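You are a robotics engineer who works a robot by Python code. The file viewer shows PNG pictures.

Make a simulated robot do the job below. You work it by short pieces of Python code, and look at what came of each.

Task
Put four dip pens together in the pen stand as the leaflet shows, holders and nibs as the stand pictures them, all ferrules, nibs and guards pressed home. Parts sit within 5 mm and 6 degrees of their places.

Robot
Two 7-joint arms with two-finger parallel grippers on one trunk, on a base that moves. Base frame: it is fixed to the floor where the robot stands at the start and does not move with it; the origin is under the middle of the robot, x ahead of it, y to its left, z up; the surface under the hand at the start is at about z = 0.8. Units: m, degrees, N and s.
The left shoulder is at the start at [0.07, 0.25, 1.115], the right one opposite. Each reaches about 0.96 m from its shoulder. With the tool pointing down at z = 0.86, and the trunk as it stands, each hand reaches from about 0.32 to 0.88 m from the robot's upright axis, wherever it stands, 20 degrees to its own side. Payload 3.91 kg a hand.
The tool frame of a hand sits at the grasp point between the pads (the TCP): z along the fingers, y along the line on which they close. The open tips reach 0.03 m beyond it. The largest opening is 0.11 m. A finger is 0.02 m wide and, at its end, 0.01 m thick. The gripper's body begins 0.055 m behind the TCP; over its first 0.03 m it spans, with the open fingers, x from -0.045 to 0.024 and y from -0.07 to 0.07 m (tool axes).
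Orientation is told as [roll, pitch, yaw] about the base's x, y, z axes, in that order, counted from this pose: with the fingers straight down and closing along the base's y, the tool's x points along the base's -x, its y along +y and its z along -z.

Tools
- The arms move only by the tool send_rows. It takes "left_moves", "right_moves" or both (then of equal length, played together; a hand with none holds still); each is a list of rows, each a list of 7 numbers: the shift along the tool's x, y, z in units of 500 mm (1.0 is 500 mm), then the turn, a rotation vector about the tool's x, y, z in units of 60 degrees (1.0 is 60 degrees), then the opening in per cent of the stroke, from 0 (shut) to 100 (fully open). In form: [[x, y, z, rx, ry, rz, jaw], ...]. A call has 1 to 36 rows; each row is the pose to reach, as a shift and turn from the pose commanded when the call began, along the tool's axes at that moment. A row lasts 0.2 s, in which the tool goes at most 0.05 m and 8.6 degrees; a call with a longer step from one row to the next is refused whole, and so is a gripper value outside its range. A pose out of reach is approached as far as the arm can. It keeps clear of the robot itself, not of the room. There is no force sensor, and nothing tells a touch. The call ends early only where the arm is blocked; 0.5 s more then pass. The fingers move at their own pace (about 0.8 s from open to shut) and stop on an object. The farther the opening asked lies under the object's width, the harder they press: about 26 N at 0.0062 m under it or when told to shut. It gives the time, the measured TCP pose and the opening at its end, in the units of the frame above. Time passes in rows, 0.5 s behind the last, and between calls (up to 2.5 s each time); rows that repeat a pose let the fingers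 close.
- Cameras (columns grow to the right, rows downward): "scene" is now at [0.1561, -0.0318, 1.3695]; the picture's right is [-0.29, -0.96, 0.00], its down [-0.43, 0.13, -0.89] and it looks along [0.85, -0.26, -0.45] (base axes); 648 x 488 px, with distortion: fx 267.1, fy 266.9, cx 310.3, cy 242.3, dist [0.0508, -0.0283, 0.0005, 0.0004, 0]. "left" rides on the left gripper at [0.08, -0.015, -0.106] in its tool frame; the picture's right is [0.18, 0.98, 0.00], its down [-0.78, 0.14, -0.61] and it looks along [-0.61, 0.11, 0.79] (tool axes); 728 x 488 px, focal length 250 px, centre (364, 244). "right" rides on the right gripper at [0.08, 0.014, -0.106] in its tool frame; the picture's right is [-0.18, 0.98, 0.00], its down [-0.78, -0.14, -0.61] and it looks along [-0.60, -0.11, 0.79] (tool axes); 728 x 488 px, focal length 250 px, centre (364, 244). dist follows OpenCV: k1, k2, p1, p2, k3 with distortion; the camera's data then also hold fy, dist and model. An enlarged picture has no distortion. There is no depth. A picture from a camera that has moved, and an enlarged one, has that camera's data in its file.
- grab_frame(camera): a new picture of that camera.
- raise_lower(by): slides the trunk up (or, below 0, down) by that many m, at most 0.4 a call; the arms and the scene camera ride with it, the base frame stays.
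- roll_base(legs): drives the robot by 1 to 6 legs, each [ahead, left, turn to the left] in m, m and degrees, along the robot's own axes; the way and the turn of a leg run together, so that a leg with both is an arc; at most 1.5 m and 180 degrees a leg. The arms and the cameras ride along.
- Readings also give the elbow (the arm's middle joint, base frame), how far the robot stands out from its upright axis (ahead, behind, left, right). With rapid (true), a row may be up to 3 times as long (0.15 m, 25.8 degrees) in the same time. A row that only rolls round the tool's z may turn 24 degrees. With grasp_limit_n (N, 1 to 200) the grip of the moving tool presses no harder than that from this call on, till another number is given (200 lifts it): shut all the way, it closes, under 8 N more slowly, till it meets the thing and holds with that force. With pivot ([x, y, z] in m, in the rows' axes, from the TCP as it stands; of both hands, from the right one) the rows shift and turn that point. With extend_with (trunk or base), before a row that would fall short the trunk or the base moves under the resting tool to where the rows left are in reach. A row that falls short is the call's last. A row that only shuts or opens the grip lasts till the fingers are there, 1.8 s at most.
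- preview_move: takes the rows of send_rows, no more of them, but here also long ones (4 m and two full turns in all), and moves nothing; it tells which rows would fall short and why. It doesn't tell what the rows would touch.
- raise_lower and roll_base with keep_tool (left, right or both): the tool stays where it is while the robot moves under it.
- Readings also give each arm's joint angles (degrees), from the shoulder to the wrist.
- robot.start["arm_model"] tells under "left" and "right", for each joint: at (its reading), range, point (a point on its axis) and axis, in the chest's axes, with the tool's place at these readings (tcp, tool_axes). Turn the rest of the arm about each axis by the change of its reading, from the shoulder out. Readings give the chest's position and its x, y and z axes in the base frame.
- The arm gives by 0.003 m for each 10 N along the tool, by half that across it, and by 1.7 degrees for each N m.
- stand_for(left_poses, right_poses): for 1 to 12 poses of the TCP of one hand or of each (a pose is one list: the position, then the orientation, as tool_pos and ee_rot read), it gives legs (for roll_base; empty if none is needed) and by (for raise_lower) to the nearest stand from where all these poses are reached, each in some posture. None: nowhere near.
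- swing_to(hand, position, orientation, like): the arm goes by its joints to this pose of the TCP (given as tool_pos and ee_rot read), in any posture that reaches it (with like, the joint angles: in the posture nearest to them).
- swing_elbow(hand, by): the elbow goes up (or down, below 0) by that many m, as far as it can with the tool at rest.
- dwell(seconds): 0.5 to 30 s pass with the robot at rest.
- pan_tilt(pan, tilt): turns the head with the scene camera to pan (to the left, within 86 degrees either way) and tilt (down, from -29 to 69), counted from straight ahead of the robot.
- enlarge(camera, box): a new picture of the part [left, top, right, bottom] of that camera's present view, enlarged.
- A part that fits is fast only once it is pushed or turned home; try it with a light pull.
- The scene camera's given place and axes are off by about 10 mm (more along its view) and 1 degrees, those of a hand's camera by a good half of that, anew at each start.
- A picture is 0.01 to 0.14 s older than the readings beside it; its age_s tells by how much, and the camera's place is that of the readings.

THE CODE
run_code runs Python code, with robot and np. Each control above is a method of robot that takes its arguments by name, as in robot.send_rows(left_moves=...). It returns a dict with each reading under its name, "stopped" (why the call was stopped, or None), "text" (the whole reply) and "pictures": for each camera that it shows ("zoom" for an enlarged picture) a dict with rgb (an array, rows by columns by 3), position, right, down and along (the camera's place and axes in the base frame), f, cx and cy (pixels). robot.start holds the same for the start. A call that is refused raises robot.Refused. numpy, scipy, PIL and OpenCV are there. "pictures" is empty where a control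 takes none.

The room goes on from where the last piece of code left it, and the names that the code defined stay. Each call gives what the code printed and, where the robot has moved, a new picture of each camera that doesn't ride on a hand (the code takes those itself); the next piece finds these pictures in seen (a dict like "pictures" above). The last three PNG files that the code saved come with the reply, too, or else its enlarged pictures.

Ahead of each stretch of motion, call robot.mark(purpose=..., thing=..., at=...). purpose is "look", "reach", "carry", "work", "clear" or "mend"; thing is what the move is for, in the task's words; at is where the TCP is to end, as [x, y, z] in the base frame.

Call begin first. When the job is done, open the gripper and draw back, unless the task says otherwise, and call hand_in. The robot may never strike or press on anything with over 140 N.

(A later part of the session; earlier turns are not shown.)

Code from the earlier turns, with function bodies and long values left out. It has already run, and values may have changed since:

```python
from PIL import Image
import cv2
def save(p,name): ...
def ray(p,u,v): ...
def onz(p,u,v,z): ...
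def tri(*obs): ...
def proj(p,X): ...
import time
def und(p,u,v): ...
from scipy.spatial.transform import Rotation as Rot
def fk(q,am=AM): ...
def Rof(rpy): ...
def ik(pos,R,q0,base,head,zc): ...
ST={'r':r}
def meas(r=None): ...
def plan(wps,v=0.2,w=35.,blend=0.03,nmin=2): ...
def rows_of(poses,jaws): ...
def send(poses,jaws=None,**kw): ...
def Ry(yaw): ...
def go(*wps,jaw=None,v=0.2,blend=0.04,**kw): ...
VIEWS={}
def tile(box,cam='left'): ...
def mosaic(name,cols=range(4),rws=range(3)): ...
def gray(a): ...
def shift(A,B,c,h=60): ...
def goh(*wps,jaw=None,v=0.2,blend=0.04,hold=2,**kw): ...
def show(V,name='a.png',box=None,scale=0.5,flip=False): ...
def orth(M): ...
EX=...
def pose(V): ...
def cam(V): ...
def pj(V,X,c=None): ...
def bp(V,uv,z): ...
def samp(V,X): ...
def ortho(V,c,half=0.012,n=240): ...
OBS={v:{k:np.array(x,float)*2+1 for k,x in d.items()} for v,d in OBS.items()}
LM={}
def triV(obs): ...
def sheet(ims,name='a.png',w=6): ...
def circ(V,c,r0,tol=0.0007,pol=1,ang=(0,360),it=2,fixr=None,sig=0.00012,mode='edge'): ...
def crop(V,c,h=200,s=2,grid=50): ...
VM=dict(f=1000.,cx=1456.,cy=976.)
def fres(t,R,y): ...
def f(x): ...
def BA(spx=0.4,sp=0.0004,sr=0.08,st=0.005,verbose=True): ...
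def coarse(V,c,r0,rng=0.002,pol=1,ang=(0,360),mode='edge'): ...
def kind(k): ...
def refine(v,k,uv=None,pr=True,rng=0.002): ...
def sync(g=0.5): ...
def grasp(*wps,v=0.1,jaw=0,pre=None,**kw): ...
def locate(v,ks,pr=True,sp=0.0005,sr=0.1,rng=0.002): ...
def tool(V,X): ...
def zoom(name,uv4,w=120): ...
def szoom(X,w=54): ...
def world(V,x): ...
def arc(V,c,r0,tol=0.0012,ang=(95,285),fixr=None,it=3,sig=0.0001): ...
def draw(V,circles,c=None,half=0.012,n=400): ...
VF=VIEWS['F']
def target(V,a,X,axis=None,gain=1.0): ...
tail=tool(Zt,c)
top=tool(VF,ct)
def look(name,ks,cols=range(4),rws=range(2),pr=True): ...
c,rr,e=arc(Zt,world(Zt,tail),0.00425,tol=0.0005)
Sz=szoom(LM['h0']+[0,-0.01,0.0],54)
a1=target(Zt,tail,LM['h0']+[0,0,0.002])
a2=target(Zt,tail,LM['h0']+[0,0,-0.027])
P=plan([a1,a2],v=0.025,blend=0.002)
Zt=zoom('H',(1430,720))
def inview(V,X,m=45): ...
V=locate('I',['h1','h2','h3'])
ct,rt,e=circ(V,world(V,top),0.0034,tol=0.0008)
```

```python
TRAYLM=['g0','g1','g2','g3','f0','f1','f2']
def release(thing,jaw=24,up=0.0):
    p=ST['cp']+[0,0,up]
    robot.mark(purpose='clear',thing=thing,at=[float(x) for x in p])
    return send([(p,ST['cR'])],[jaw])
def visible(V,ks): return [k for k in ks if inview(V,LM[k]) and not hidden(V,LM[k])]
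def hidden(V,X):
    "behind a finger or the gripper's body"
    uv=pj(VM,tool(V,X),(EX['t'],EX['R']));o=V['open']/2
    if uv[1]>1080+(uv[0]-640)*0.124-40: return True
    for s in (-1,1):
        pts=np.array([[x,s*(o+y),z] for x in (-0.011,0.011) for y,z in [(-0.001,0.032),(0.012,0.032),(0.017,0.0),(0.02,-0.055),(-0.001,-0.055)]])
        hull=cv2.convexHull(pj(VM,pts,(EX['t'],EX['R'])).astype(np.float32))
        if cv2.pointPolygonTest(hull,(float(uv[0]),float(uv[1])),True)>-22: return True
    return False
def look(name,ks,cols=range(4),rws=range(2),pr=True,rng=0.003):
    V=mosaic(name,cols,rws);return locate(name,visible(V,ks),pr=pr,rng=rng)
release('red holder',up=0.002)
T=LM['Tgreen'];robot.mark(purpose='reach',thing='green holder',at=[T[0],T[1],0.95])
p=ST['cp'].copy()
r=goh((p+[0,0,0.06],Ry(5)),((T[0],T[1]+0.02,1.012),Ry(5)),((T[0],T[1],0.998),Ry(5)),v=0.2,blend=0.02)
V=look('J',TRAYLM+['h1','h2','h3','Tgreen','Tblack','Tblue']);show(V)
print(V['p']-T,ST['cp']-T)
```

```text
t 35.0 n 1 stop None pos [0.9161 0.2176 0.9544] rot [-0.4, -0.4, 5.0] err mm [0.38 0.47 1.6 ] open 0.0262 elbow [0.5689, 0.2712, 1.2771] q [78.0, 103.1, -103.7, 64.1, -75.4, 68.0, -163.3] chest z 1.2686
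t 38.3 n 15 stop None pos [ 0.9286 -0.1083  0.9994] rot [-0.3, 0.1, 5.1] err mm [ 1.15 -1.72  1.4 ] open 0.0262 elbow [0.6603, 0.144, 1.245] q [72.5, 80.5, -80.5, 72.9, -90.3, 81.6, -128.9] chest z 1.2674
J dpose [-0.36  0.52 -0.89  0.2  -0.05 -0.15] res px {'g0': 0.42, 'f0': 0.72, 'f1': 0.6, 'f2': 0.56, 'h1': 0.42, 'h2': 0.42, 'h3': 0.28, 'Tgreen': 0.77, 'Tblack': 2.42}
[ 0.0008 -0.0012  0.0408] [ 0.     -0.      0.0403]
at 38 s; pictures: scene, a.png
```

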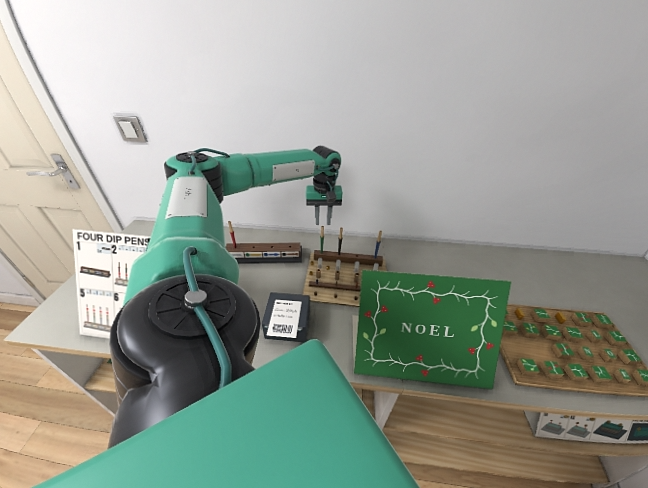

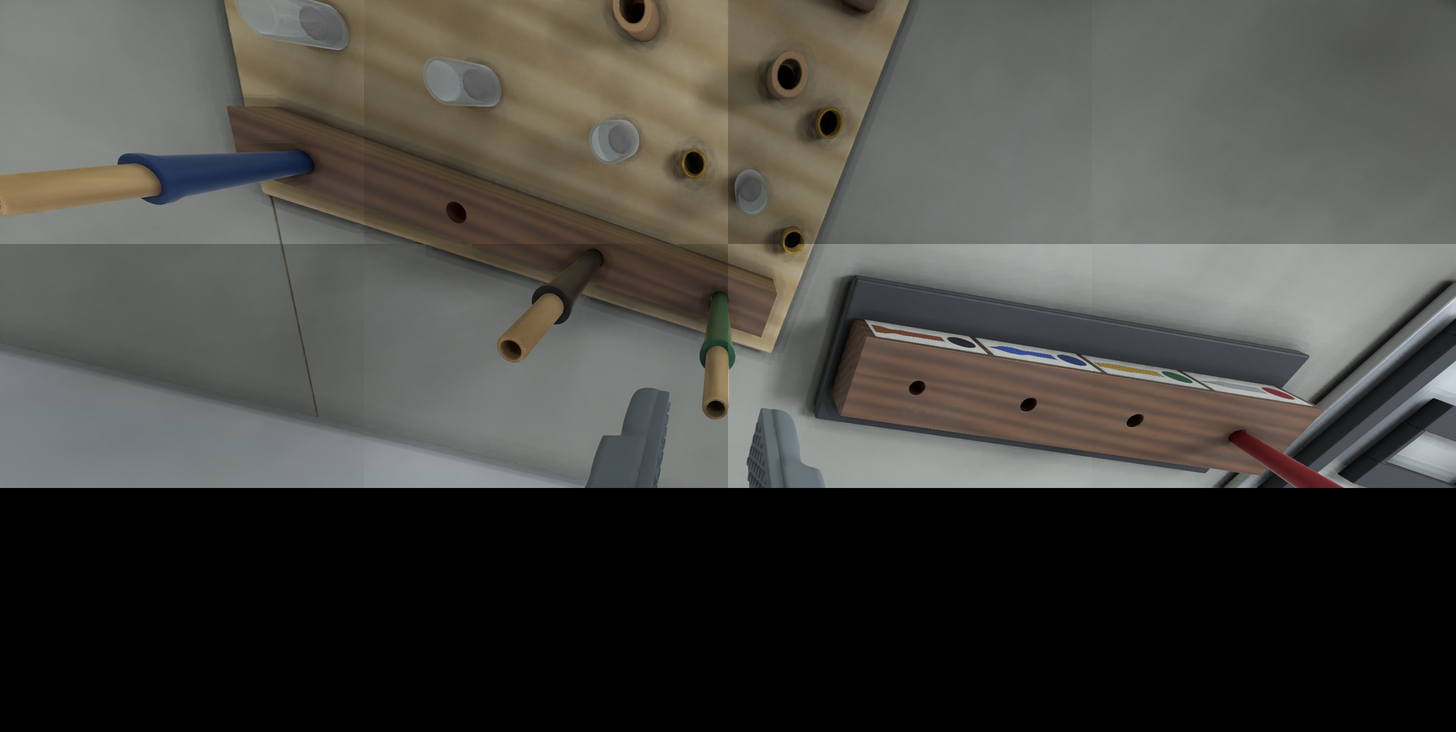

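```python
refine('E','Tblack');refine('E','Tgreen')
old={k:v.copy() for k,v in LM.items()}
t0=time.time();BA(sp=0.0007,sr=0.1);print(time.time()-t0)
for k in LM: print(k,LM[k],((LM[k]-old[k])*1000).round(2))
for v in ('J','E'):
    print(v,{k:(pj(VIEWS[v],LM[k])-OBS[v][k]).round(2).tolist() for k in OBS[v]})
```

```text
E Tblack [0.28 0.57] r 3.12 e 0.021
E Tgreen [ 0.03 -0.17] r 3.1 e 0.038
ex [-2.18  4.83  0.37 -0.12  0.99 -0.6 ] sd [0.45 0.22 0.42 0.07 0.17 0.05] fing [ -0.37   0.63   0.77   0.15   0.58 -10.09]
A [-0.36  0.   -0.21  0.03  0.07 -0.03] rms 0.09 worst h3 0.14
B2 [ 0.29  0.11  0.52 -0.09 -0.01  0.01] rms 0.17 worst h3 0.26
C [ 0.23 -0.46  0.31 -0.07  0.02 -0.07] rms 0.09 worst f0 0.19
D [ 0.35  0.24 -0.25  0.03 -0.06  0.01] rms 0.12 worst f1 0.27
E [-0.61 -0.26  0.8   0.04 -0.05 -0.01] rms 0.1 worst f2 0.26
F [ 0.13 -1.31 -0.63  0.01 -0.01  0.09] rms 0.11 worst h1 0.16
G [-0.51  0.1   0.19 -0.05  0.01  0.06] rms 0.09 worst h1 0.13
H [-0.2   0.43 -0.3   0.    0.01  0.06] rms 0.09 worst h1 0.11
I [ 0.33  0.2   0.3   0.01 -0.01 -0.05] rms 0.08 worst h1 0.12
J [ 0.29  0.64 -0.74  0.17  0.04 -0.14] rms 0.2 worst f0 0.38
2.4462385177612305
Tblue [ 0.9206 -0.3014  0.9576] [ 0.52 -0.12 -0.13]
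Tgreen [ 0.928  -0.1066  0.9578] [0.51 0.02 0.14]
Tred [ 0.923  -0.2365  0.9577] [ 0.51 -0.09 -0.03]
f0 [ 0.8944 -0.0754  0.818 ] [0.89 0.18 0.  ]
f1 [ 0.8425 -0.0765  0.818 ] [ 0.85  0.17 -0.19]
f2 [ 0.8752 -0.1338  0.818 ] [ 0.87  0.17 -0.08]
f3 [ 0.7605 -0.2479  0.8182] [0. 0. 0.]
g0 [ 0.8329 -0.1028  0.8405] [ 0.76  0.15 -0.21]
g1 [ 0.8304 -0.1678  0.8405] [ 0.79  0.09 -0.3 ]
g2 [ 0.828  -0.2327  0.8404] [ 0.82  0.05 -0.41]
g3 [ 0.8255 -0.2977  0.8402] [ 0.84  0.01 -0.49]
h0 [0.9185 0.2161 0.8441] [0.71 0.42 0.49]
h1 [0.9265 0.1486 0.8441] [0.76 0.4  0.4 ]
h2 [0.9346 0.0812 0.8439] [0.78 0.37 0.32]
h3 [0.9426 0.0137 0.8439] [0.79 0.31 0.24]
Tblack [ 0.9255 -0.1715  0.9577] [0.62 0.52 0.25]
J {'g0': [-0.14, -0.04], 'f0': [0.34, -0.17], 'f1': [0.29, -0.0], 'f2': [0.05, 0.24], 'h1': [-0.02, 0.07], 'h2': [-0.12, -0.02], 'h3': [-0.16, -0.07], 'Tgreen': [-0.1, -0.06], 'Tblack': [-0.03, 0.05]}
E {'h1': [0.04, 0.0], 'h2': [-0.04, 0.1], 'h3': [0.02, 0.08], 'Tblue': [-0.02, 0.03], 'g0': [-0.04, 0.09], 'g1': [-0.01, 0.01], 'g2': [0.02, 0.01], 'f2': [-0.07, -0.24], 'Tblack': [0.02, -0.05], 'Tgreen': [0.06, -0.02]}
at 38 s; pictures: none, as the robot has not moved
```

```python
def pick_holder(V,k):
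    T=LM[k]
    a=target(V,[0,0,-0.008],T)
    mid=(np.array([a[0][0],a[0][1],a[0][2]+0.03]),a[1])
    return grasp(mid,a,v=0.08)
V=VIEWS['J'];r=pick_holder(V,'Tgreen')
V=look('K',TRAYLM+['h1','h2','h3','Tblack'],rws=range(3))
def top_in_hand(V,z):
    c=coarse(V,world(V,[0,0,z]),0.0034,rng=0.003);ct,rt,e=circ(V,c,0.0034,tol=0.0005);return tool(V,ct),rt,e
ztop=tool(V,LM['Tgreen'])[2];print(tool(V,LM['Tgreen'])*1000,top_in_hand(V,ztop))
h=LM['h1']
robot.mark(purpose='carry',thing='green holder to the green hole of the pen stand',at=[h[0],h[1],0.955])
p=ST['cp'].copy();R=ST['cR']
zh=h[2]+ztop+0.149+0.007
P=plan([(p+[0,0,0.052],R),((h[0],h[1]-0.015,zh+0.014),R),((h[0],h[1],zh),R)],v=0.15,blend=0.016)
r=send(P+[P[-1]]*3)
V=look('L',['h2','h3','f0','h1'],rws=range(3));show(V)
```

```text
t 40.2 n 7 stop None pos [ 0.9257 -0.1066  0.9497] rot [-0.2, 0.2, 5.1] err mm [-0.8  -1.1   0.55] open 0.0083 elbow [0.6607, 0.1402, 1.2324] q [67.8, 79.4, -81.9, 71.8, -89.2, 75.5, -129.1] chest z 1.2674
K dpose [-0.42  0.52  0.34  0.1   0.05 -0.14] res px {'g0': 0.09, 'f0': 0.44, 'f1': 0.3, 'f2': 0.34, 'h1': 0.08, 'h2': 0.13, 'h3': 0.19, 'Tblack': 0.05}
[-2.5895 -0.7214 -7.779 ] (array([-0.0031, -0.0001, -0.0078]), np.float64(0.0034977931921915855), np.float64(0.07058638423632345))
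t 43.7 n 17 stop None pos [0.926  0.1488 0.9908] rot [-0.2, 0.2, 5.1] err mm [-0.51  0.21 -1.49] open 0.0082 elbow [0.5854, 0.2539, 1.2889] q [68.7, 100.5, -89.2, 68.6, -78.4, 72.8, -154.8] chest z 1.2696
L dpose [ 0.43  0.29 -0.31 -0.08  0.05 -0.14] res px {'h2': 0.15, 'h3': 0.44, 'f0': 0.18, 'h1': 0.38}
at 44 s; pictures: scene, a.png
```

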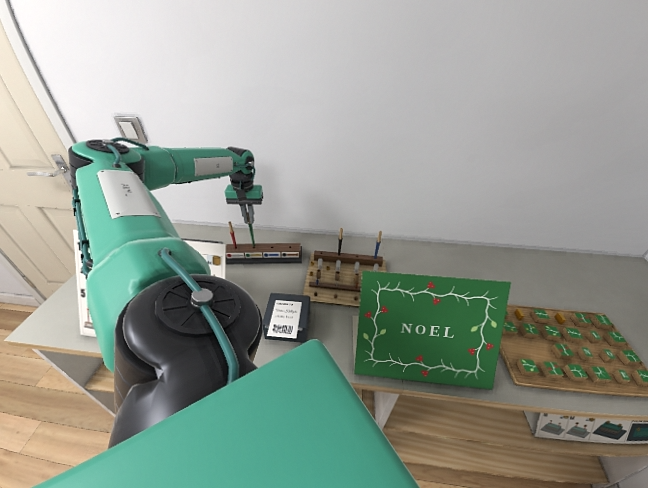

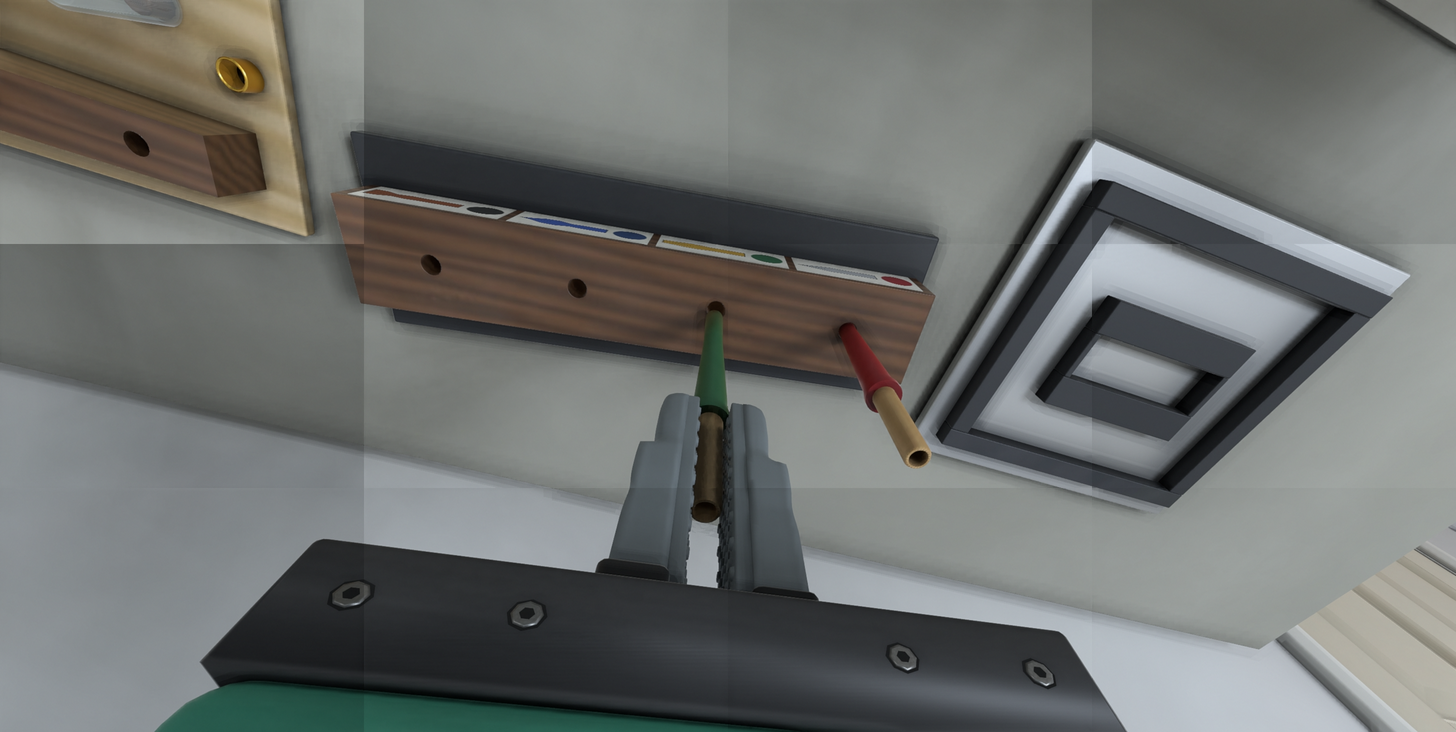

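```python
def holder_in_hand(name,ztop):
    V=VIEWS[name];Zt=zoom(name,(1430,660))
    top,rt,e0=top_in_hand(V,ztop)
    cs,rs,e1=arc(V,world(V,[top[0],0,ztop+0.0451]),0.0045,ang=(120,250),fixr=0.0045)
    c,rr,e=arc(Zt,world(Zt,[top[0],0,ztop+0.1489]),0.00425,tol=0.0025,fixr=0.00425,it=4)
    tail=tool(Zt,c);print('top',top*1000,'shoulder',tool(V,cs)*1000,'tail',tail*1000,rr,e)
    return top,tail,Zt,c
locate('L',['h2','h3','f0'])
top,tail,Zt,c=holder_in_hand('L',ztop)
print('tail-hole',(c-LM['h1'])*1000)
sheet([draw(Zt,[(c,0.00425),(LM['h1'],0.0045)])],'a.png',1)
Sz=szoom(LM['h1']+[0,0.003,-0.02],54);save(Sz,'b.png');print(ST['r']['text'])
```

```text
L dpose [ 0.18  0.3   0.12 -0.03  0.04 -0.08] res px {'h2': 0.24, 'h3': 0.35, 'f0': 0.11}
top [-3.142  -0.0331 -7.7924] shoulder [-3.2499  0.038  37.3204] tail [ -3.0543  -0.1225 141.1218] 0.004238343197409742 0.01940088077848179
tail-hole [2.1685 0.0428 5.7184]
t: 43.7
left_tool_pos: [0.926, 0.1488, 0.9908]
left_ee_rot: [-0.2, 0.2, 5.1]
left_opening: 0.0082
left_joint angles: [68.7, 100.5, -89.2, 68.6, -78.4, 72.8, -154.8]
left_elbow: [0.5854, 0.2539, 1.2889]
right_tool_pos: [0.0892, -0.6853, 1.2658]
right_ee_rot: [0.0, 0.0, -53.9]
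right_opening: 0.1102
right_joint angles: [94.6, 58.8, -65.7, 113.1, 104.3, -114.7, 58.0]
right_elbow: [-0.251, -0.687, 1.2947]
left joints allow a turn about the tool's z of: [10.0, -320.0]
trunk travel left (down, up): [-0.702, 0.238]
robot x, y, heading: [0.0483, -0.1102, -53.9]
stands out: [0.544, 0.29, 0.915, 0.663]
chest position: [0.0541, -0.1112, 1.2696]
chest axes: [[0.5891, -0.808, -0.0024], [0.808, 0.5891, -0.0012], [0.0024, -0.0012, 1.0]]
head pan, tilt: [60.0, 40.1]
at 44 s; pictures: a.png, b.png
```

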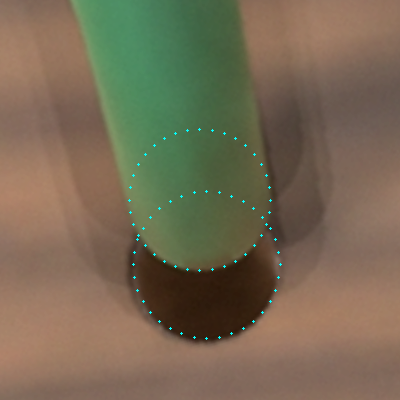

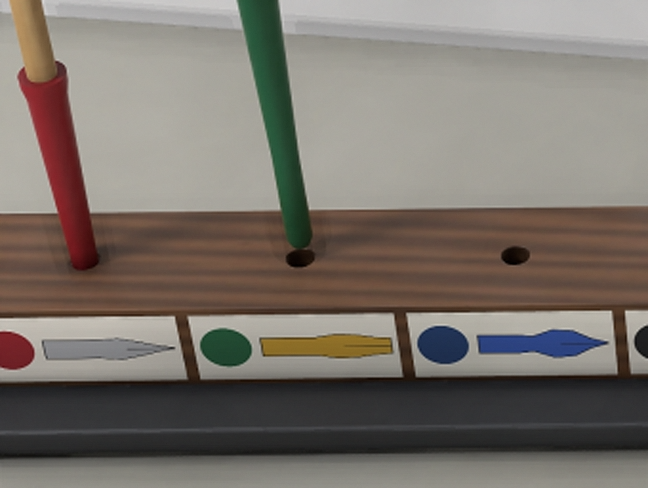

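```python
r=goh(target(Zt,tail,LM['h1']+[0,0,0.003]),v=0.03,hold=1)
V=look('M',['h2','h3','f0']);print('tail-hole',(world(V,tail)-LM['h1'])*1000)
d=world(V,tail)-LM['h1']
if np.hypot(d[0],d[1])<0.001:
    a1=target(V,tail,LM['h1']+[0,0,0.001]);a2=target(V,tail,LM['h1']+[0,0,-0.032])
    P=plan([a1,a2],v=0.03,blend=0.002);r=send(P+[P[-1]])
    V=look('N',['h2','h3','f0'],rws=range(3));print('tail-hole',(world(V,tail)-LM['h1'])*1000,top_in_hand(V,ztop));show(V)
```

```text
t 44.4 n 3 stop None pos [0.9236 0.1475 0.9909] rot [-0.2, 0.2, 5.1] err mm [-0.74 -1.05  1.33] open 0.0082 elbow [0.5869, 0.2584, 1.2921] q [68.5, 100.7, -89.3, 69.0, -78.4, 72.5, -154.6] chest z 1.2696
M dpose [ 0.48  1.32 -0.38  0.09  0.01 -0.02] res px {'h2': 0.31, 'h3': 0.54, 'f0': 0.11}
tail-hole [0.1665 0.0546 5.3224]
t 46.5 n 10 stop None pos [0.9241 0.1487 0.9553] rot [-0.1, 0.0, 5.0] err mm [-0.07  0.2   3.05] open 0.0082 elbow [0.5899, 0.2476, 1.2857] q [66.3, 98.9, -93.1, 67.7, -75.6, 66.9, -155.4] chest z 1.2696
N dpose [-0.45 -0.26 -0.75 -0.04  0.1   0.02] res px {'h2': 0.26, 'h3': 0.43, 'f0': 0.12}
tail-hole [ -0.0173  -0.3382 -30.6381] (array([-0.0031, -0.    , -0.0078]), np.float64(0.0034803303198606065), np.float64(0.048815374143602444))
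at 47 s; pictures: scene, a.png
```

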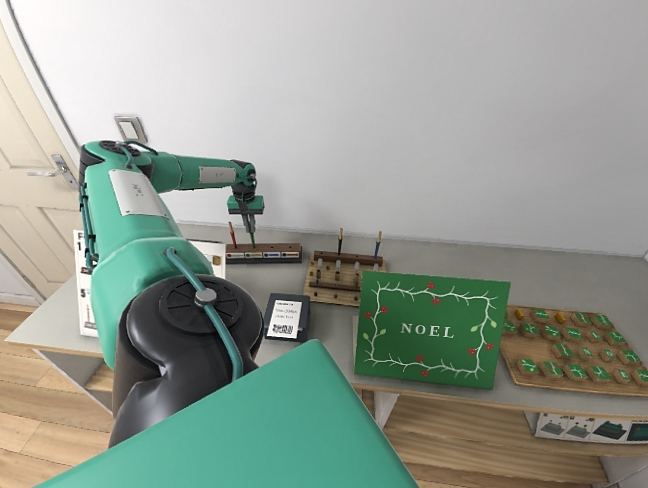

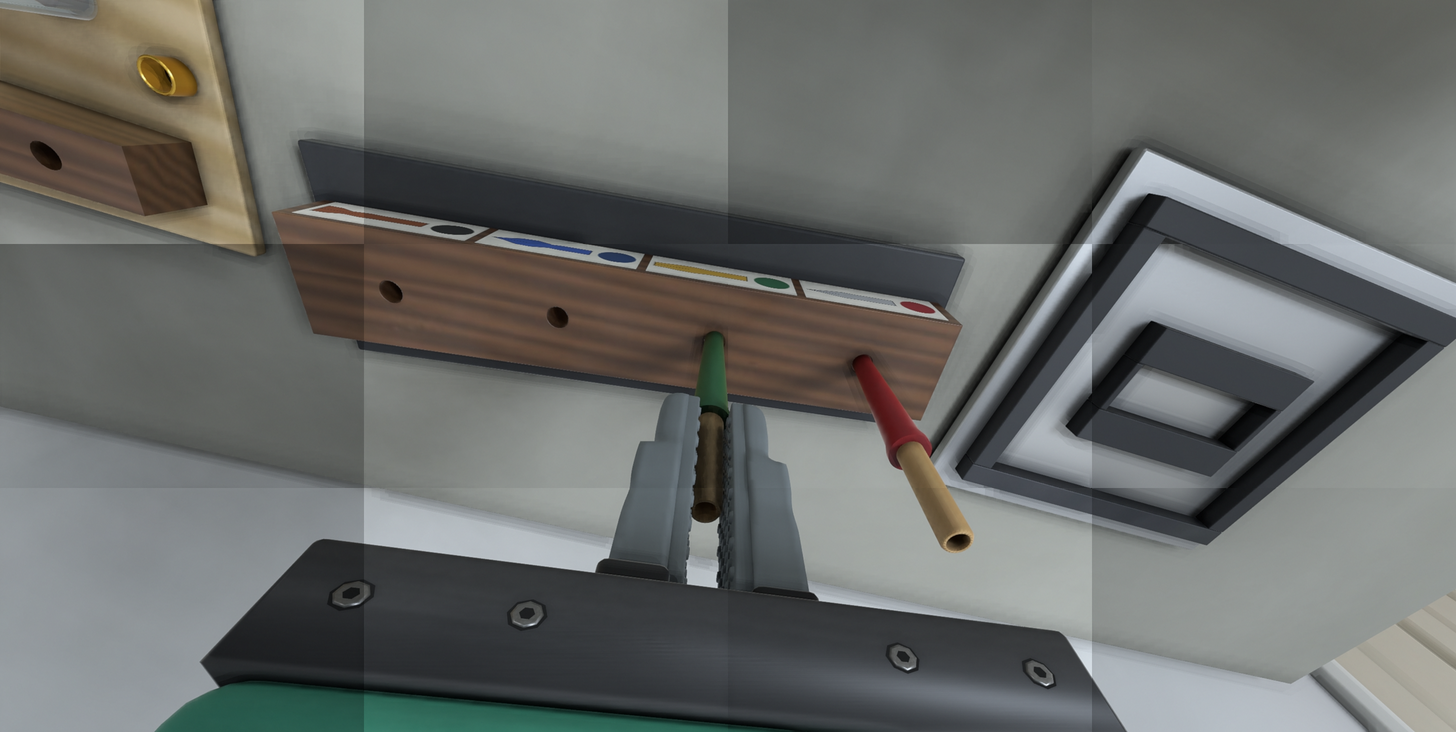

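```python
LM['r2']=bp(VIEWS['J'],(913,424),0.8385);refine('J','r2');LM['r2']=bp(VIEWS['J'],OBS['J']['r2'],0.8385)
LM['r0']=bp(VIEWS['L'],(272,287),0.8385)
for v in 'LMN': refine(v,'r0')
LM['T0']=bp(VIEWS['L'],(1837,913),0.9632)
for v in 'LN': refine(v,'T0')
release('green holder',up=0.002)
T=LM['Tblue'];robot.mark(purpose='reach',thing='blue holder',at=[T[0],T[1],0.95])
p=ST['cp'].copy();R=ST['cR']
r=goh((p+[0,0,0.065],R),((T[0],T[1]+0.01,1.018),R),((T[0],T[1],0.998),R),v=0.2,blend=0.02)
TRAYLM+=['r0','r2']
V=look('O',TRAYLM+['Tblack','Tblue'])
print(V['p']-T,ST['cp']-T)
BA(sp=0.0007,sr=0.1)
for k in ('r0','r2','T0','Tblue','h2'): print(k,LM[k])
show(V)
```

```text
J r2 [ 0.3 -0.1] r 4.49 e 0.021
L r0 [0.16 0.13] r 4.5 e 0.022
M r0 [0.17 0.15] r 4.51 e 0.023
N r0 [0.08 0.27] r 4.51 e 0.022
L T0 [0.76 0.42] r 3.08 e 0.017
N T0 [0.86 0.53] r 3.09 e 0.021
t 47.2 n 1 stop None pos [0.9244 0.1484 0.9557] rot [-0.1, 0.1, 5.0] err mm [ 0.23 -0.1   1.45] open 0.026 elbow [0.5909, 0.2476, 1.2864] q [66.3, 98.9, -93.0, 67.7, -75.7, 67.1, -155.3] chest z 1.2695
t 51.3 n 20 stop None pos [ 0.9194 -0.3013  1.0014] rot [-0.1, 0.1, 5.0] err mm [-1.17  0.11  3.4 ] open 0.026 elbow [0.6924, -0.0068, 1.2192] q [74.4, 57.6, -75.1, 59.7, -97.9, 87.0, -119.9] chest z 1.2726
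O dpose [ 0.07 -0.84 -0.52  0.04 -0.14 -0.04] res px {'g0': 0.16, 'g1': 0.16, 'g2': 0.28, 'g3': 0.07, 'f0': 0.88, 'f1': 0.53, 'f2': 0.45, 'r0': 2.22, 'r2': 2.11, 'Tblue': 0.66}
[-0.0011 -0.0007  0.0432] [0.     0.     0.0404]
ex [-2.03  4.88  0.44 -0.11  0.93 -0.59] sd [0.44 0.19 0.41 0.06 0.16 0.05] fing [ -0.37   0.63   0.77   0.2    0.58 -10.1 ]
A [-0.38 -0.03 -0.32  0.01  0.08 -0.02] rms 0.08 worst h3 0.09
B2 [ 0.32 -0.03  0.54 -0.09  0.    0.03] rms 0.19 worst g0 0.29
C [ 0.21 -0.38  0.39 -0.09  0.02 -0.05] rms 0.09 worst f0 0.16
D [ 0.35  0.34 -0.05  0.02 -0.06  0.03] rms 0.14 worst f1 0.28
E [-0.54 -0.18  1.04  0.03 -0.06  0.02] rms 0.13 worst f2 0.28
F [ 0.03 -1.54 -0.51  0.02 -0.03  0.12] rms 0.11 worst h3 0.17
G [-0.59 -0.12  0.31 -0.05 -0.02  0.08] rms 0.18 worst h3 0.27
H [-0.19  0.29 -0.2  -0.02  0.    0.08] rms 0.14 worst h3 0.15
I [ 0.35  0.05  0.4  -0.01 -0.02 -0.04] rms 0.09 worst h1 0.11
J [ 0.32  0.69 -0.6   0.15  0.04 -0.11] rms 0.2 worst f0 0.41
K [-0.36  0.56  0.52  0.09  0.05 -0.11] rms 0.23 worst f0 0.46
L [ 0.08  0.09  0.24 -0.02  0.01 -0.07] rms 0.15 worst h3 0.19
M [ 0.51  1.18 -0.46  0.06 -0.02 -0.02] rms 0.22 worst h3 0.33
N [-0.48 -0.45 -0.65 -0.04  0.05  0.03] rms 0.15 worst h3 0.27
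O [ 0.31 -0.69 -0.54  0.01 -0.05 -0.05] rms 0.23 worst r0 0.44
r0 [ 0.9281 -0.1066  0.8382]
r2 [ 0.9231 -0.2363  0.8379]
T0 [0.9175 0.2152 0.9637]
Tblue [ 0.9205 -0.3012  0.9581]
h2 [0.9346 0.081  0.8442]
at 51 s; pictures: scene, a.png
```

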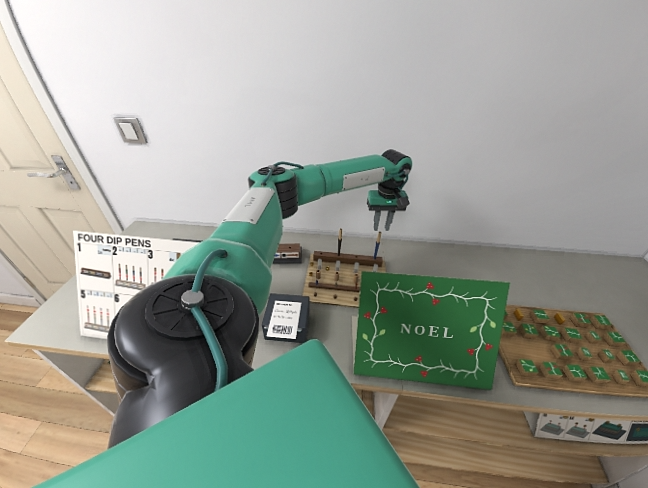

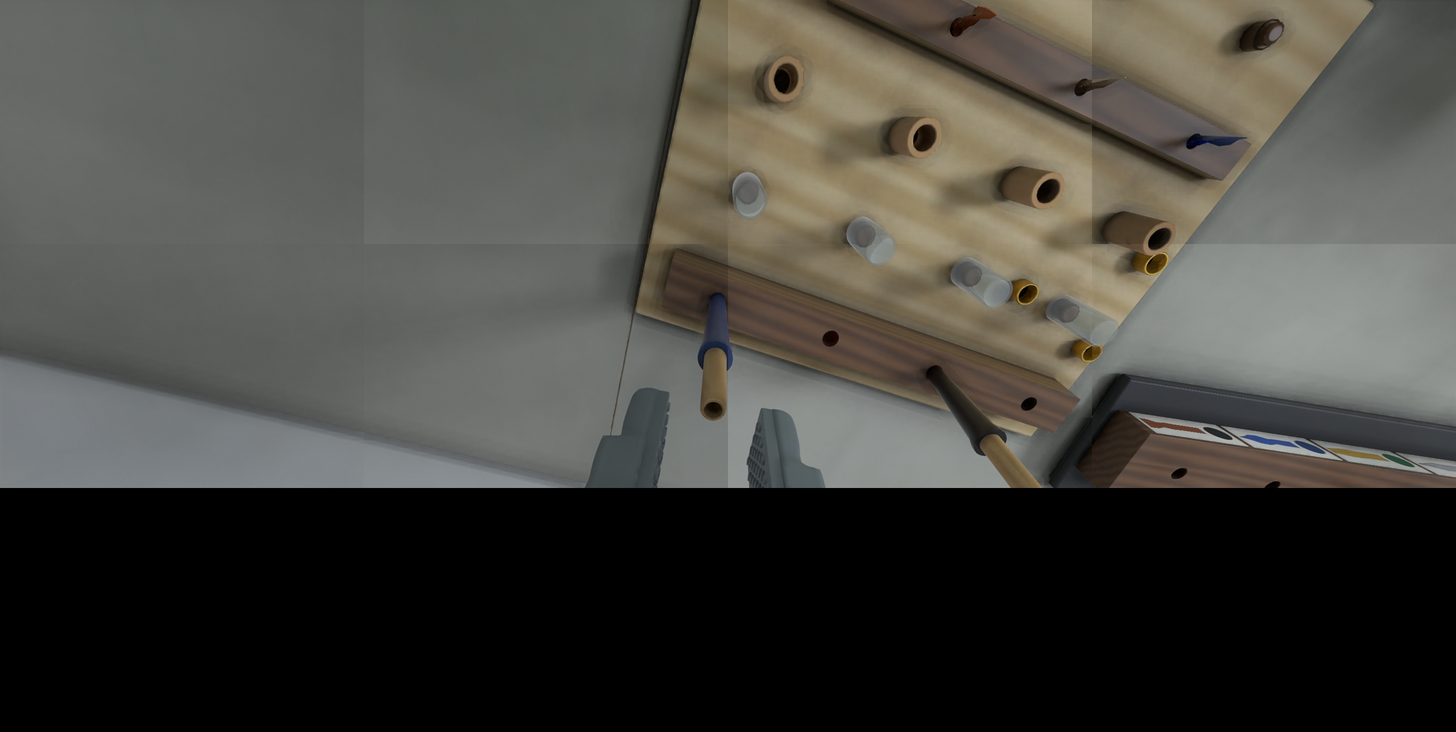

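```python
TRAYLM=['g0','g1','g2','g3','r0','r2']
V=VIEWS['O'];r=pick_holder(V,'Tblue')
V=look('P',TRAYLM+['Tblack'],rws=range(3))
ztop=tool(V,LM['Tblue'])[2];top,_,_=top_in_hand(V,ztop);print(tool(V,LM['Tblue'])*1000,top*1000)
h=LM['h2']
robot.mark(purpose='carry',thing='blue holder to the blue hole of the pen stand',at=[h[0],h[1],0.955])
p=ST['cp'].copy();R=ST['cR']
zh=h[2]+ztop+0.149+0.008
hx=h-R@np.array([top[0],0,0])
P=plan([(p+[0,0,0.05],R),((0.895,-0.25,1.016),R),((0.888,-0.17,1.016),R),((hx[0],hx[1]-0.015,zh+0.016),R),((hx[0],hx[1],zh),R)],v=0.16,blend=0.016)
r=send(P+[P[-1]]*3)
V=look('Q',['h3','r0','r2','T0'],rws=range(3));show(V)
top,tail,Zt,c=holder_in_hand('Q',ztop)
print('tail-hole',(c-LM['h2'])*1000)
sheet([draw(Zt,[(c,0.00425),(LM['h2'],0.0045)])],'b.png',1)
```

```text
t 53.2 n 7 stop None pos [ 0.9221 -0.3011  0.9481] rot [-0.1, 0.2, 5.0] err mm [ 0.77 -0.42  0.87] open 0.0083 elbow [0.6885, -0.0141, 1.1945] q [70.3, 55.7, -75.5, 56.2, -97.9, 82.1, -121.4] chest z 1.2726
P dpose [-0.21 -0.82  0.84  0.09 -0.07 -0.04] res px {'g0': 0.15, 'g1': 0.05, 'g2': 0.11, 'g3': 0.15, 'r0': 0.48, 'r2': 0.18, 'Tblack': 0.12}
[ 1.3572  0.7978 -9.143 ] [ 0.8131 -0.0927 -9.1412]
t 57.7 n 22 stop None pos [0.9356 0.0813 0.9932] rot [-0.2, 0.2, 5.0] err mm [0.16 0.22 1.11] open 0.0082 elbow [0.6067, 0.2288, 1.2842] q [58.9, 95.7, -77.4, 70.2, -80.5, 73.7, -147.6] chest z 1.2713
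Q dpose [-0.81 -0.38  0.81  0.14 -0.03  0.09] res px {'h3': 0.47, 'r0': 0.19, 'T0': 0.11}
top [ 0.8189 -0.0624 -9.1406] shoulder [ 0.5192  0.0973 35.9561] tail [  0.26     0.2482 139.7552] 0.0042444561641357325 0.019685281559385093
tail-hole [-0.4809 -0.0645 10.0175]
at 58 s; pictures: scene, a.png, b.png
```

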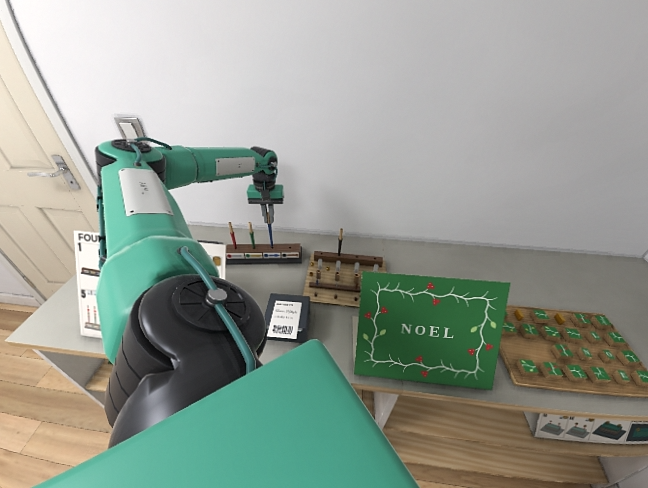

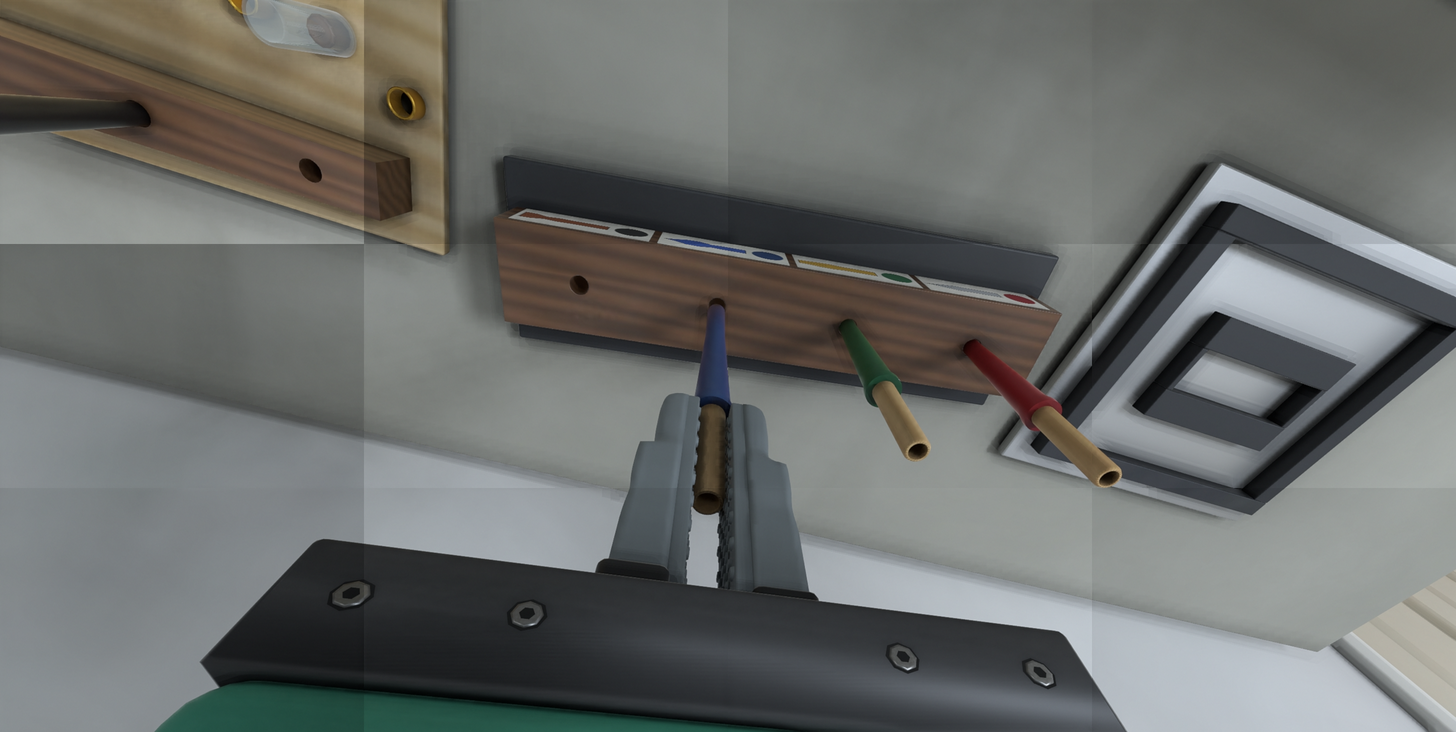

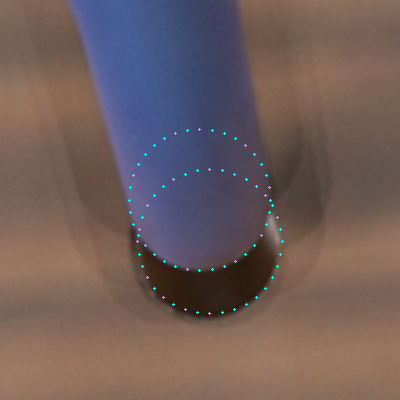

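```python
def insert_holder(V,tail,h,name,ks):
    a1=target(V,tail,h+[0,0,0.003]);a2=target(V,tail,h+[0,0,-0.032])
    P=plan([a1,a2],v=0.03,blend=0.002);r=send(P+[P[-1]])
    V=look(name,ks,rws=range(3));print('tail-hole',(world(V,tail)-h)*1000,top_in_hand(V,ztop)[0]*1000);show(V)
    return V
V=insert_holder(VIEWS['Q'],tail,LM['h2']+[-0.0002,0.0002,0],'R',['h3','r0','T0'])
```

```text
t 60.0 n 11 stop None pos [0.9354 0.0811 0.9538] rot [-0.1, 0.0, 5.1] err mm [-0.32 -0.25  3.73] open 0.0082 elbow [0.6147, 0.2177, 1.2747] q [55.8, 93.5, -80.3, 68.0, -78.4, 68.1, -148.6] chest z 1.2714
R dpose [ 0.01  0.01  0.06  0.14 -0.06  0.07] res px {'h3': 0.17, 'r0': 0.1, 'T0': 0.03}
tail-hole [  0.8662   0.231  -30.1324] [ 0.7966 -0.0631 -9.144 ]
at 60 s; pictures: scene, a.png
```

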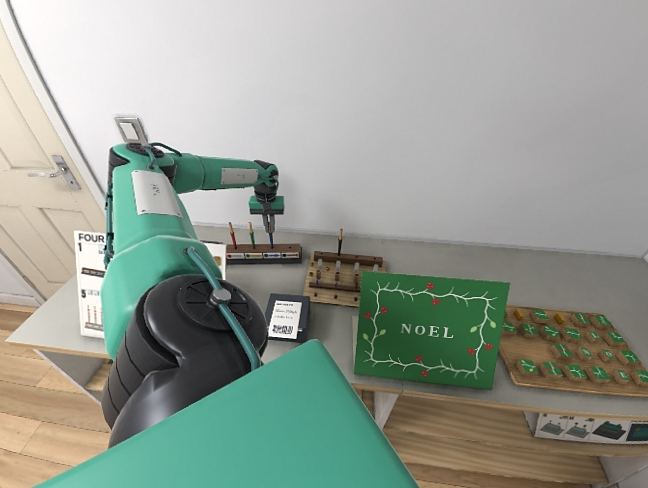

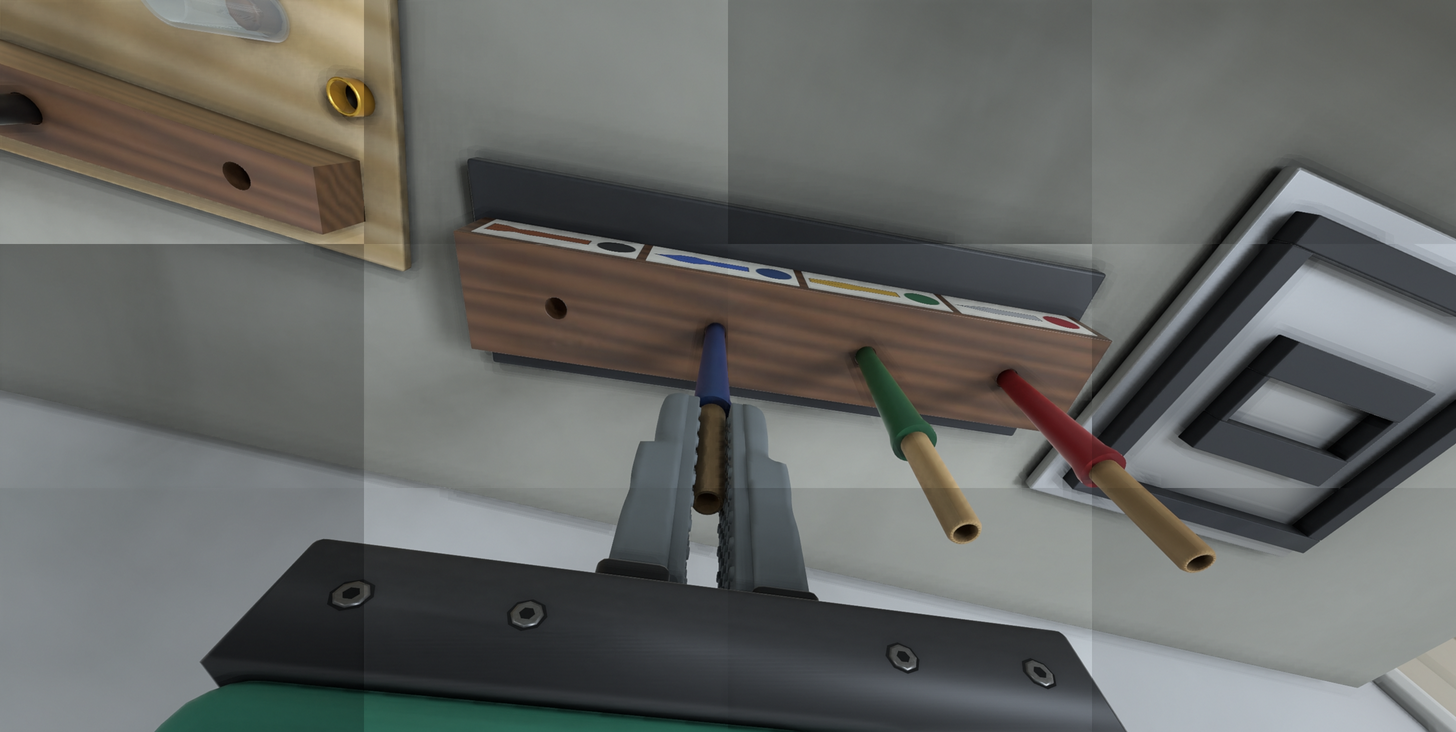

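```python
LM['T1']=bp(VIEWS['Q'],(1837,902),0.9637)
for v in 'QR': refine(v,'T1')
LM['T1']=triV([(VIEWS[v],OBS[v]['T1']) for v in 'QR']);print(LM['T1'])
release('blue holder',up=0.002)
T=LM['Tblack'];robot.mark(purpose='reach',thing='black holder',at=[T[0],T[1],0.95])
p=ST['cp'].copy();R=ST['cR']
r=goh((p+[0,0,0.062],R),((T[0],T[1]+0.01,1.014),R),((T[0],T[1],0.998),R),v=0.2,blend=0.02)
LM['r3']=LM['r2']+(LM['r2']-LM['r0'])/2
V=look('S',TRAYLM+['h3','Tblack']);refine('S','r3');print(V['p']-T)
r=pick_holder(V,'Tblack')
V=look('T',TRAYLM+['h3'],rws=range(3));refine('T','r3')
ztop=tool(V,LM['Tblack'])[2];top,_,_=top_in_hand(V,ztop);print(tool(V,LM['Tblack'])*1000,top*1000)
h=LM['h3']
robot.mark(purpose='carry',thing='black holder to the black hole of the pen stand',at=[h[0],h[1],0.955])
p=ST['cp'].copy();R=ST['cR']
zh=h[2]+ztop+0.149+0.008
hx=h-R@np.array([top[0],0,0])
P=plan([(p+[0,0,0.052],R),((hx[0],hx[1]-0.015,zh+0.016),R),((hx[0],hx[1],zh),R)],v=0.15,blend=0.016)
r=send(P+[P[-1]]*3)
V=look('U',['r0','r2','T0','T1'],rws=range(3));show(V)
top,tail,Zt,c=holder_in_hand('U',ztop)
print('tail-hole',(c-LM['h3'])*1000)
sheet([draw(Zt,[(c,0.00425),(LM['h3'],0.0045)])],'b.png',1)
```

```text
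Q T1 [ 0.29 -0.04] r 3.08 e 0.019
R T1 [ 0.15 -0.24] r 3.1 e 0.019
[0.9258 0.1482 0.963 ]
t 60.8 n 1 stop None pos [0.9357 0.0808 0.9534] rot [0.0, 0.1, 5.1] err mm [-0.02 -0.55  1.33] open 0.0261 elbow [0.6147, 0.2177, 1.2747] q [55.8, 93.5, -80.2, 68.1, -78.4, 68.3, -148.5] chest z 1.2719
t 63.6 n 13 stop None pos [ 0.9266 -0.1717  0.9982] rot [0.0, 0.0, 5.1] err mm [ 1.11 -0.26  0.2 ] open 0.0261 elbow [0.6731, 0.1042, 1.2315] q [66.9, 73.0, -71.3, 70.1, -95.0, 84.3, -124.8] chest z 1.2764
S dpose [ 0.17  0.49  0.75  0.01 -0.02 -0.08] res px {'g0': 0.05, 'r0': 0.56, 'r2': 0.17, 'h3': 0.18, 'Tblack': 0.09}
S r3 [ 0.13 -0.1 ] r 4.51 e 0.021
[0.0013 0.0002 0.041 ]
t 65.4 n 7 stop None pos [ 0.9239 -0.1721  0.9495] rot [-0.1, 0.2, 4.9] err mm [-0.31 -0.43  0.47] open 0.0082 elbow [0.6742, 0.1, 1.2126] q [62.5, 71.6, -72.3, 68.5, -94.6, 78.9, -125.1] chest z 1.2764
T dpose [-0.2   0.44  0.19  0.16 -0.03  0.11] res px {'g0': 0.1, 'g1': 0.12, 'r0': 0.56, 'r2': 0.13, 'h3': 0.3}
T r3 [ 0.08 -0.11] r 4.51 e 0.021
[-1.7802  0.0716 -8.2967] [-2.7387 -0.0228 -8.3044]
t 68.3 n 14 stop None pos [0.9398 0.0147 0.9922] rot [-0.1, 0.2, 4.9] err mm [-0.18  1.4  -0.7 ] open 0.0082 elbow [0.6287, 0.2039, 1.2708] q [57.6, 90.1, -72.1, 70.8, -85.0, 76.4, -141.0] chest z 1.2754
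U dpose [ 1.64  0.21 -0.87 -0.18  0.01 -0.22] res px {'r0': 1.85, 'r2': 0.62, 'T0': 3.53, 'T1': 26.78}
top [-2.8129 -0.0126 -8.3075] shoulder [-2.6744  0.1619 36.803 ] tail [ -2.0434   0.3037 140.6048] 0.0042568964158890355 0.03327943215419582
tail-hole [0.2567 1.1263 6.5188]
at 68 s; pictures: scene, a.png, b.png
```

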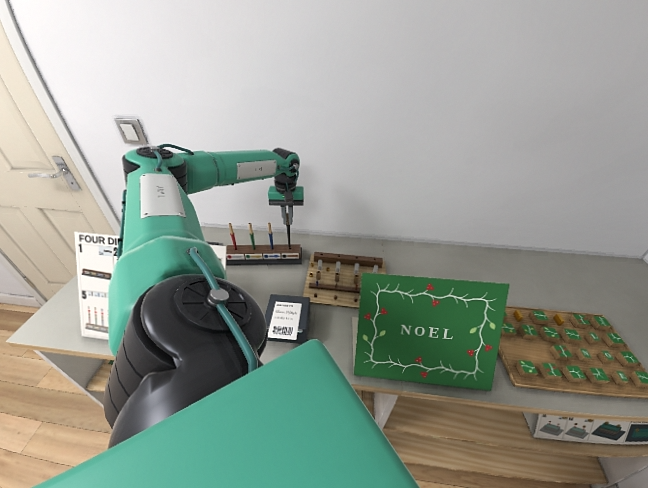

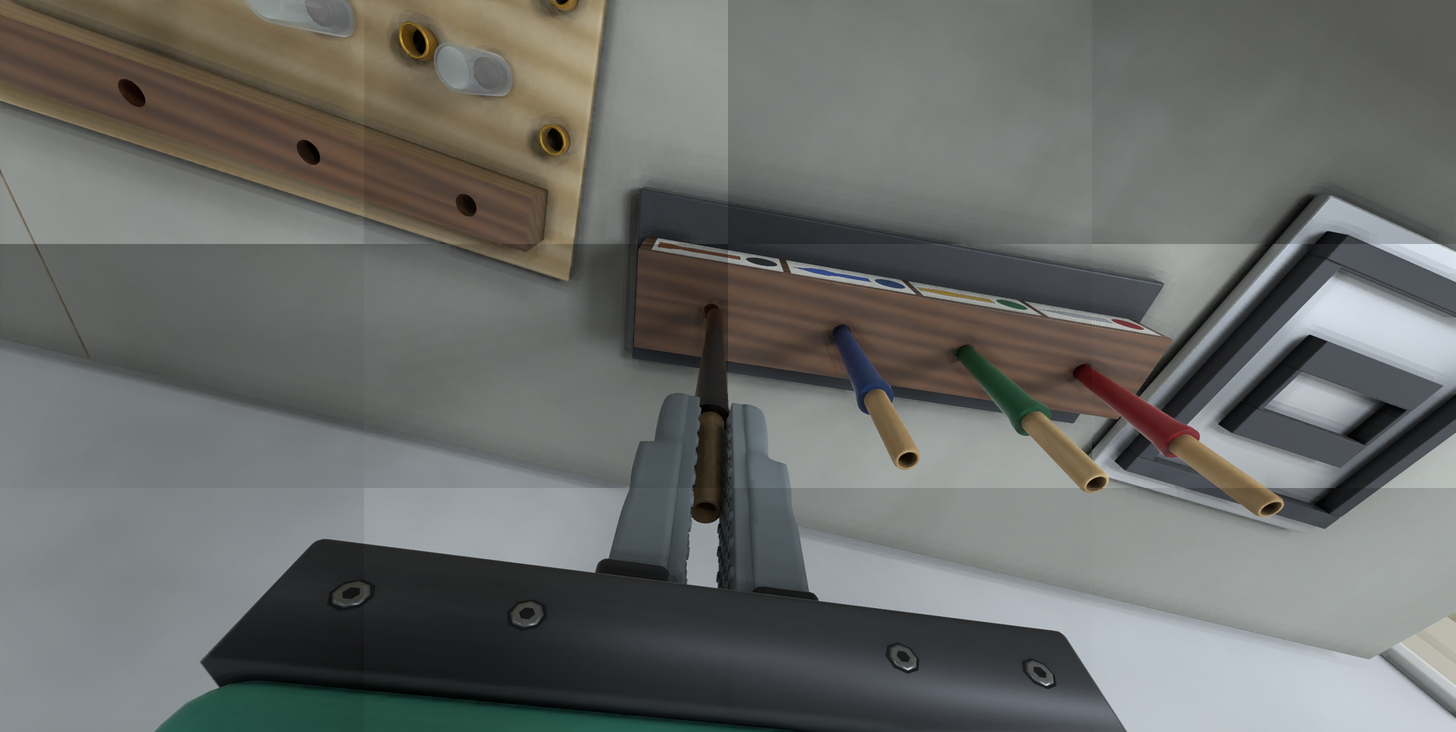

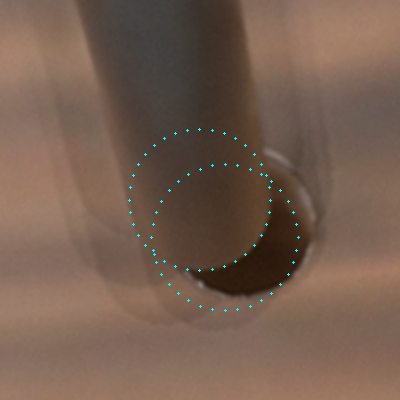

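```python
def even(V):
    if V.get('even'): return
    img=V['rgb'].astype(np.float32);have=[(i,j) for j in range(4) for i in range(4) if img[488*j+200,728*i+300].sum()>0 or img[488*j:488*j+488,728*i:728*i+728].max()>0]
    A=[];b=[]
    for (i,j) in have:
        for (i2,j2) in ((i+1,j),(i,j+1)):
            if (i2,j2) not in have: continue
            if i2>i: a=img[488*j:488*j+488,728*i2-1];c=img[488*j:488*j+488,728*i2]
            else: a=img[488*j2-1,728*i:728*i+728];c=img[488*j2,728*i:728*i+728]
            m=(a.mean(1)>30)&(c.mean(1)>30)&(a.max(1)<240)&(c.max(1)<240)
            if m.sum()<20: continue
            row=np.zeros(len(have));row[have.index((i,j))]=1;row[have.index((i2,j2))]=-1
            A.append(row);b.append(np.median(np.log((c[m]+1)/(a[m]+1)),axis=0))
    A.append(np.ones(len(have))*0.1);b.append(np.zeros(3))
    g=np.exp(np.linalg.lstsq(np.array(A),np.array(b),rcond=None)[0])
    for (i,j),gg in zip(have,g): img[488*j:488*j+488,728*i:728*i+728]*=gg
    V['rgb']=np.clip(img+0.5,0,255).astype(np.uint8);V['even']=True
for v in VIEWS: even(VIEWS[v])
_mosaic=mosaic
def mosaic(name,cols=range(4),rws=range(3)):
    V=_mosaic(name,cols,rws);even(V);return V
H=np.array([LM['h%d'%i] for i in range(4)]);SC=H.mean(0);eu=H[0]-H[3];eu/=np.linalg.norm(eu);ev=np.cross(eu,[0,0,1.]);ev/=np.linalg.norm(ev)
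print(SC,eu,ev,np.degrees(np.arctan2(ev[1],ev[0])))
def strip(V):
    su=np.arange(0.16,-0.16,-0.00022);sv=np.arange(0.035,-0.035,-0.00022)
    return np.clip(samp(V,SC+sv[:,None,None]*ev+su[None,:,None]*eu)*1.3,0,255).astype(np.uint8)
Image.fromarray(np.vstack([strip(VIEWS[v]) for v in ('B2','J','L')])).save('a.png')
show(VIEWS['U'],'b.png')
```

```text
[0.9306 0.1147 0.8443] [-0.1186  0.9929  0.0005] [ 0.9929  0.1186 -0.    ] 6.8096546846434345
at 68 s; pictures: a.png, b.png
```

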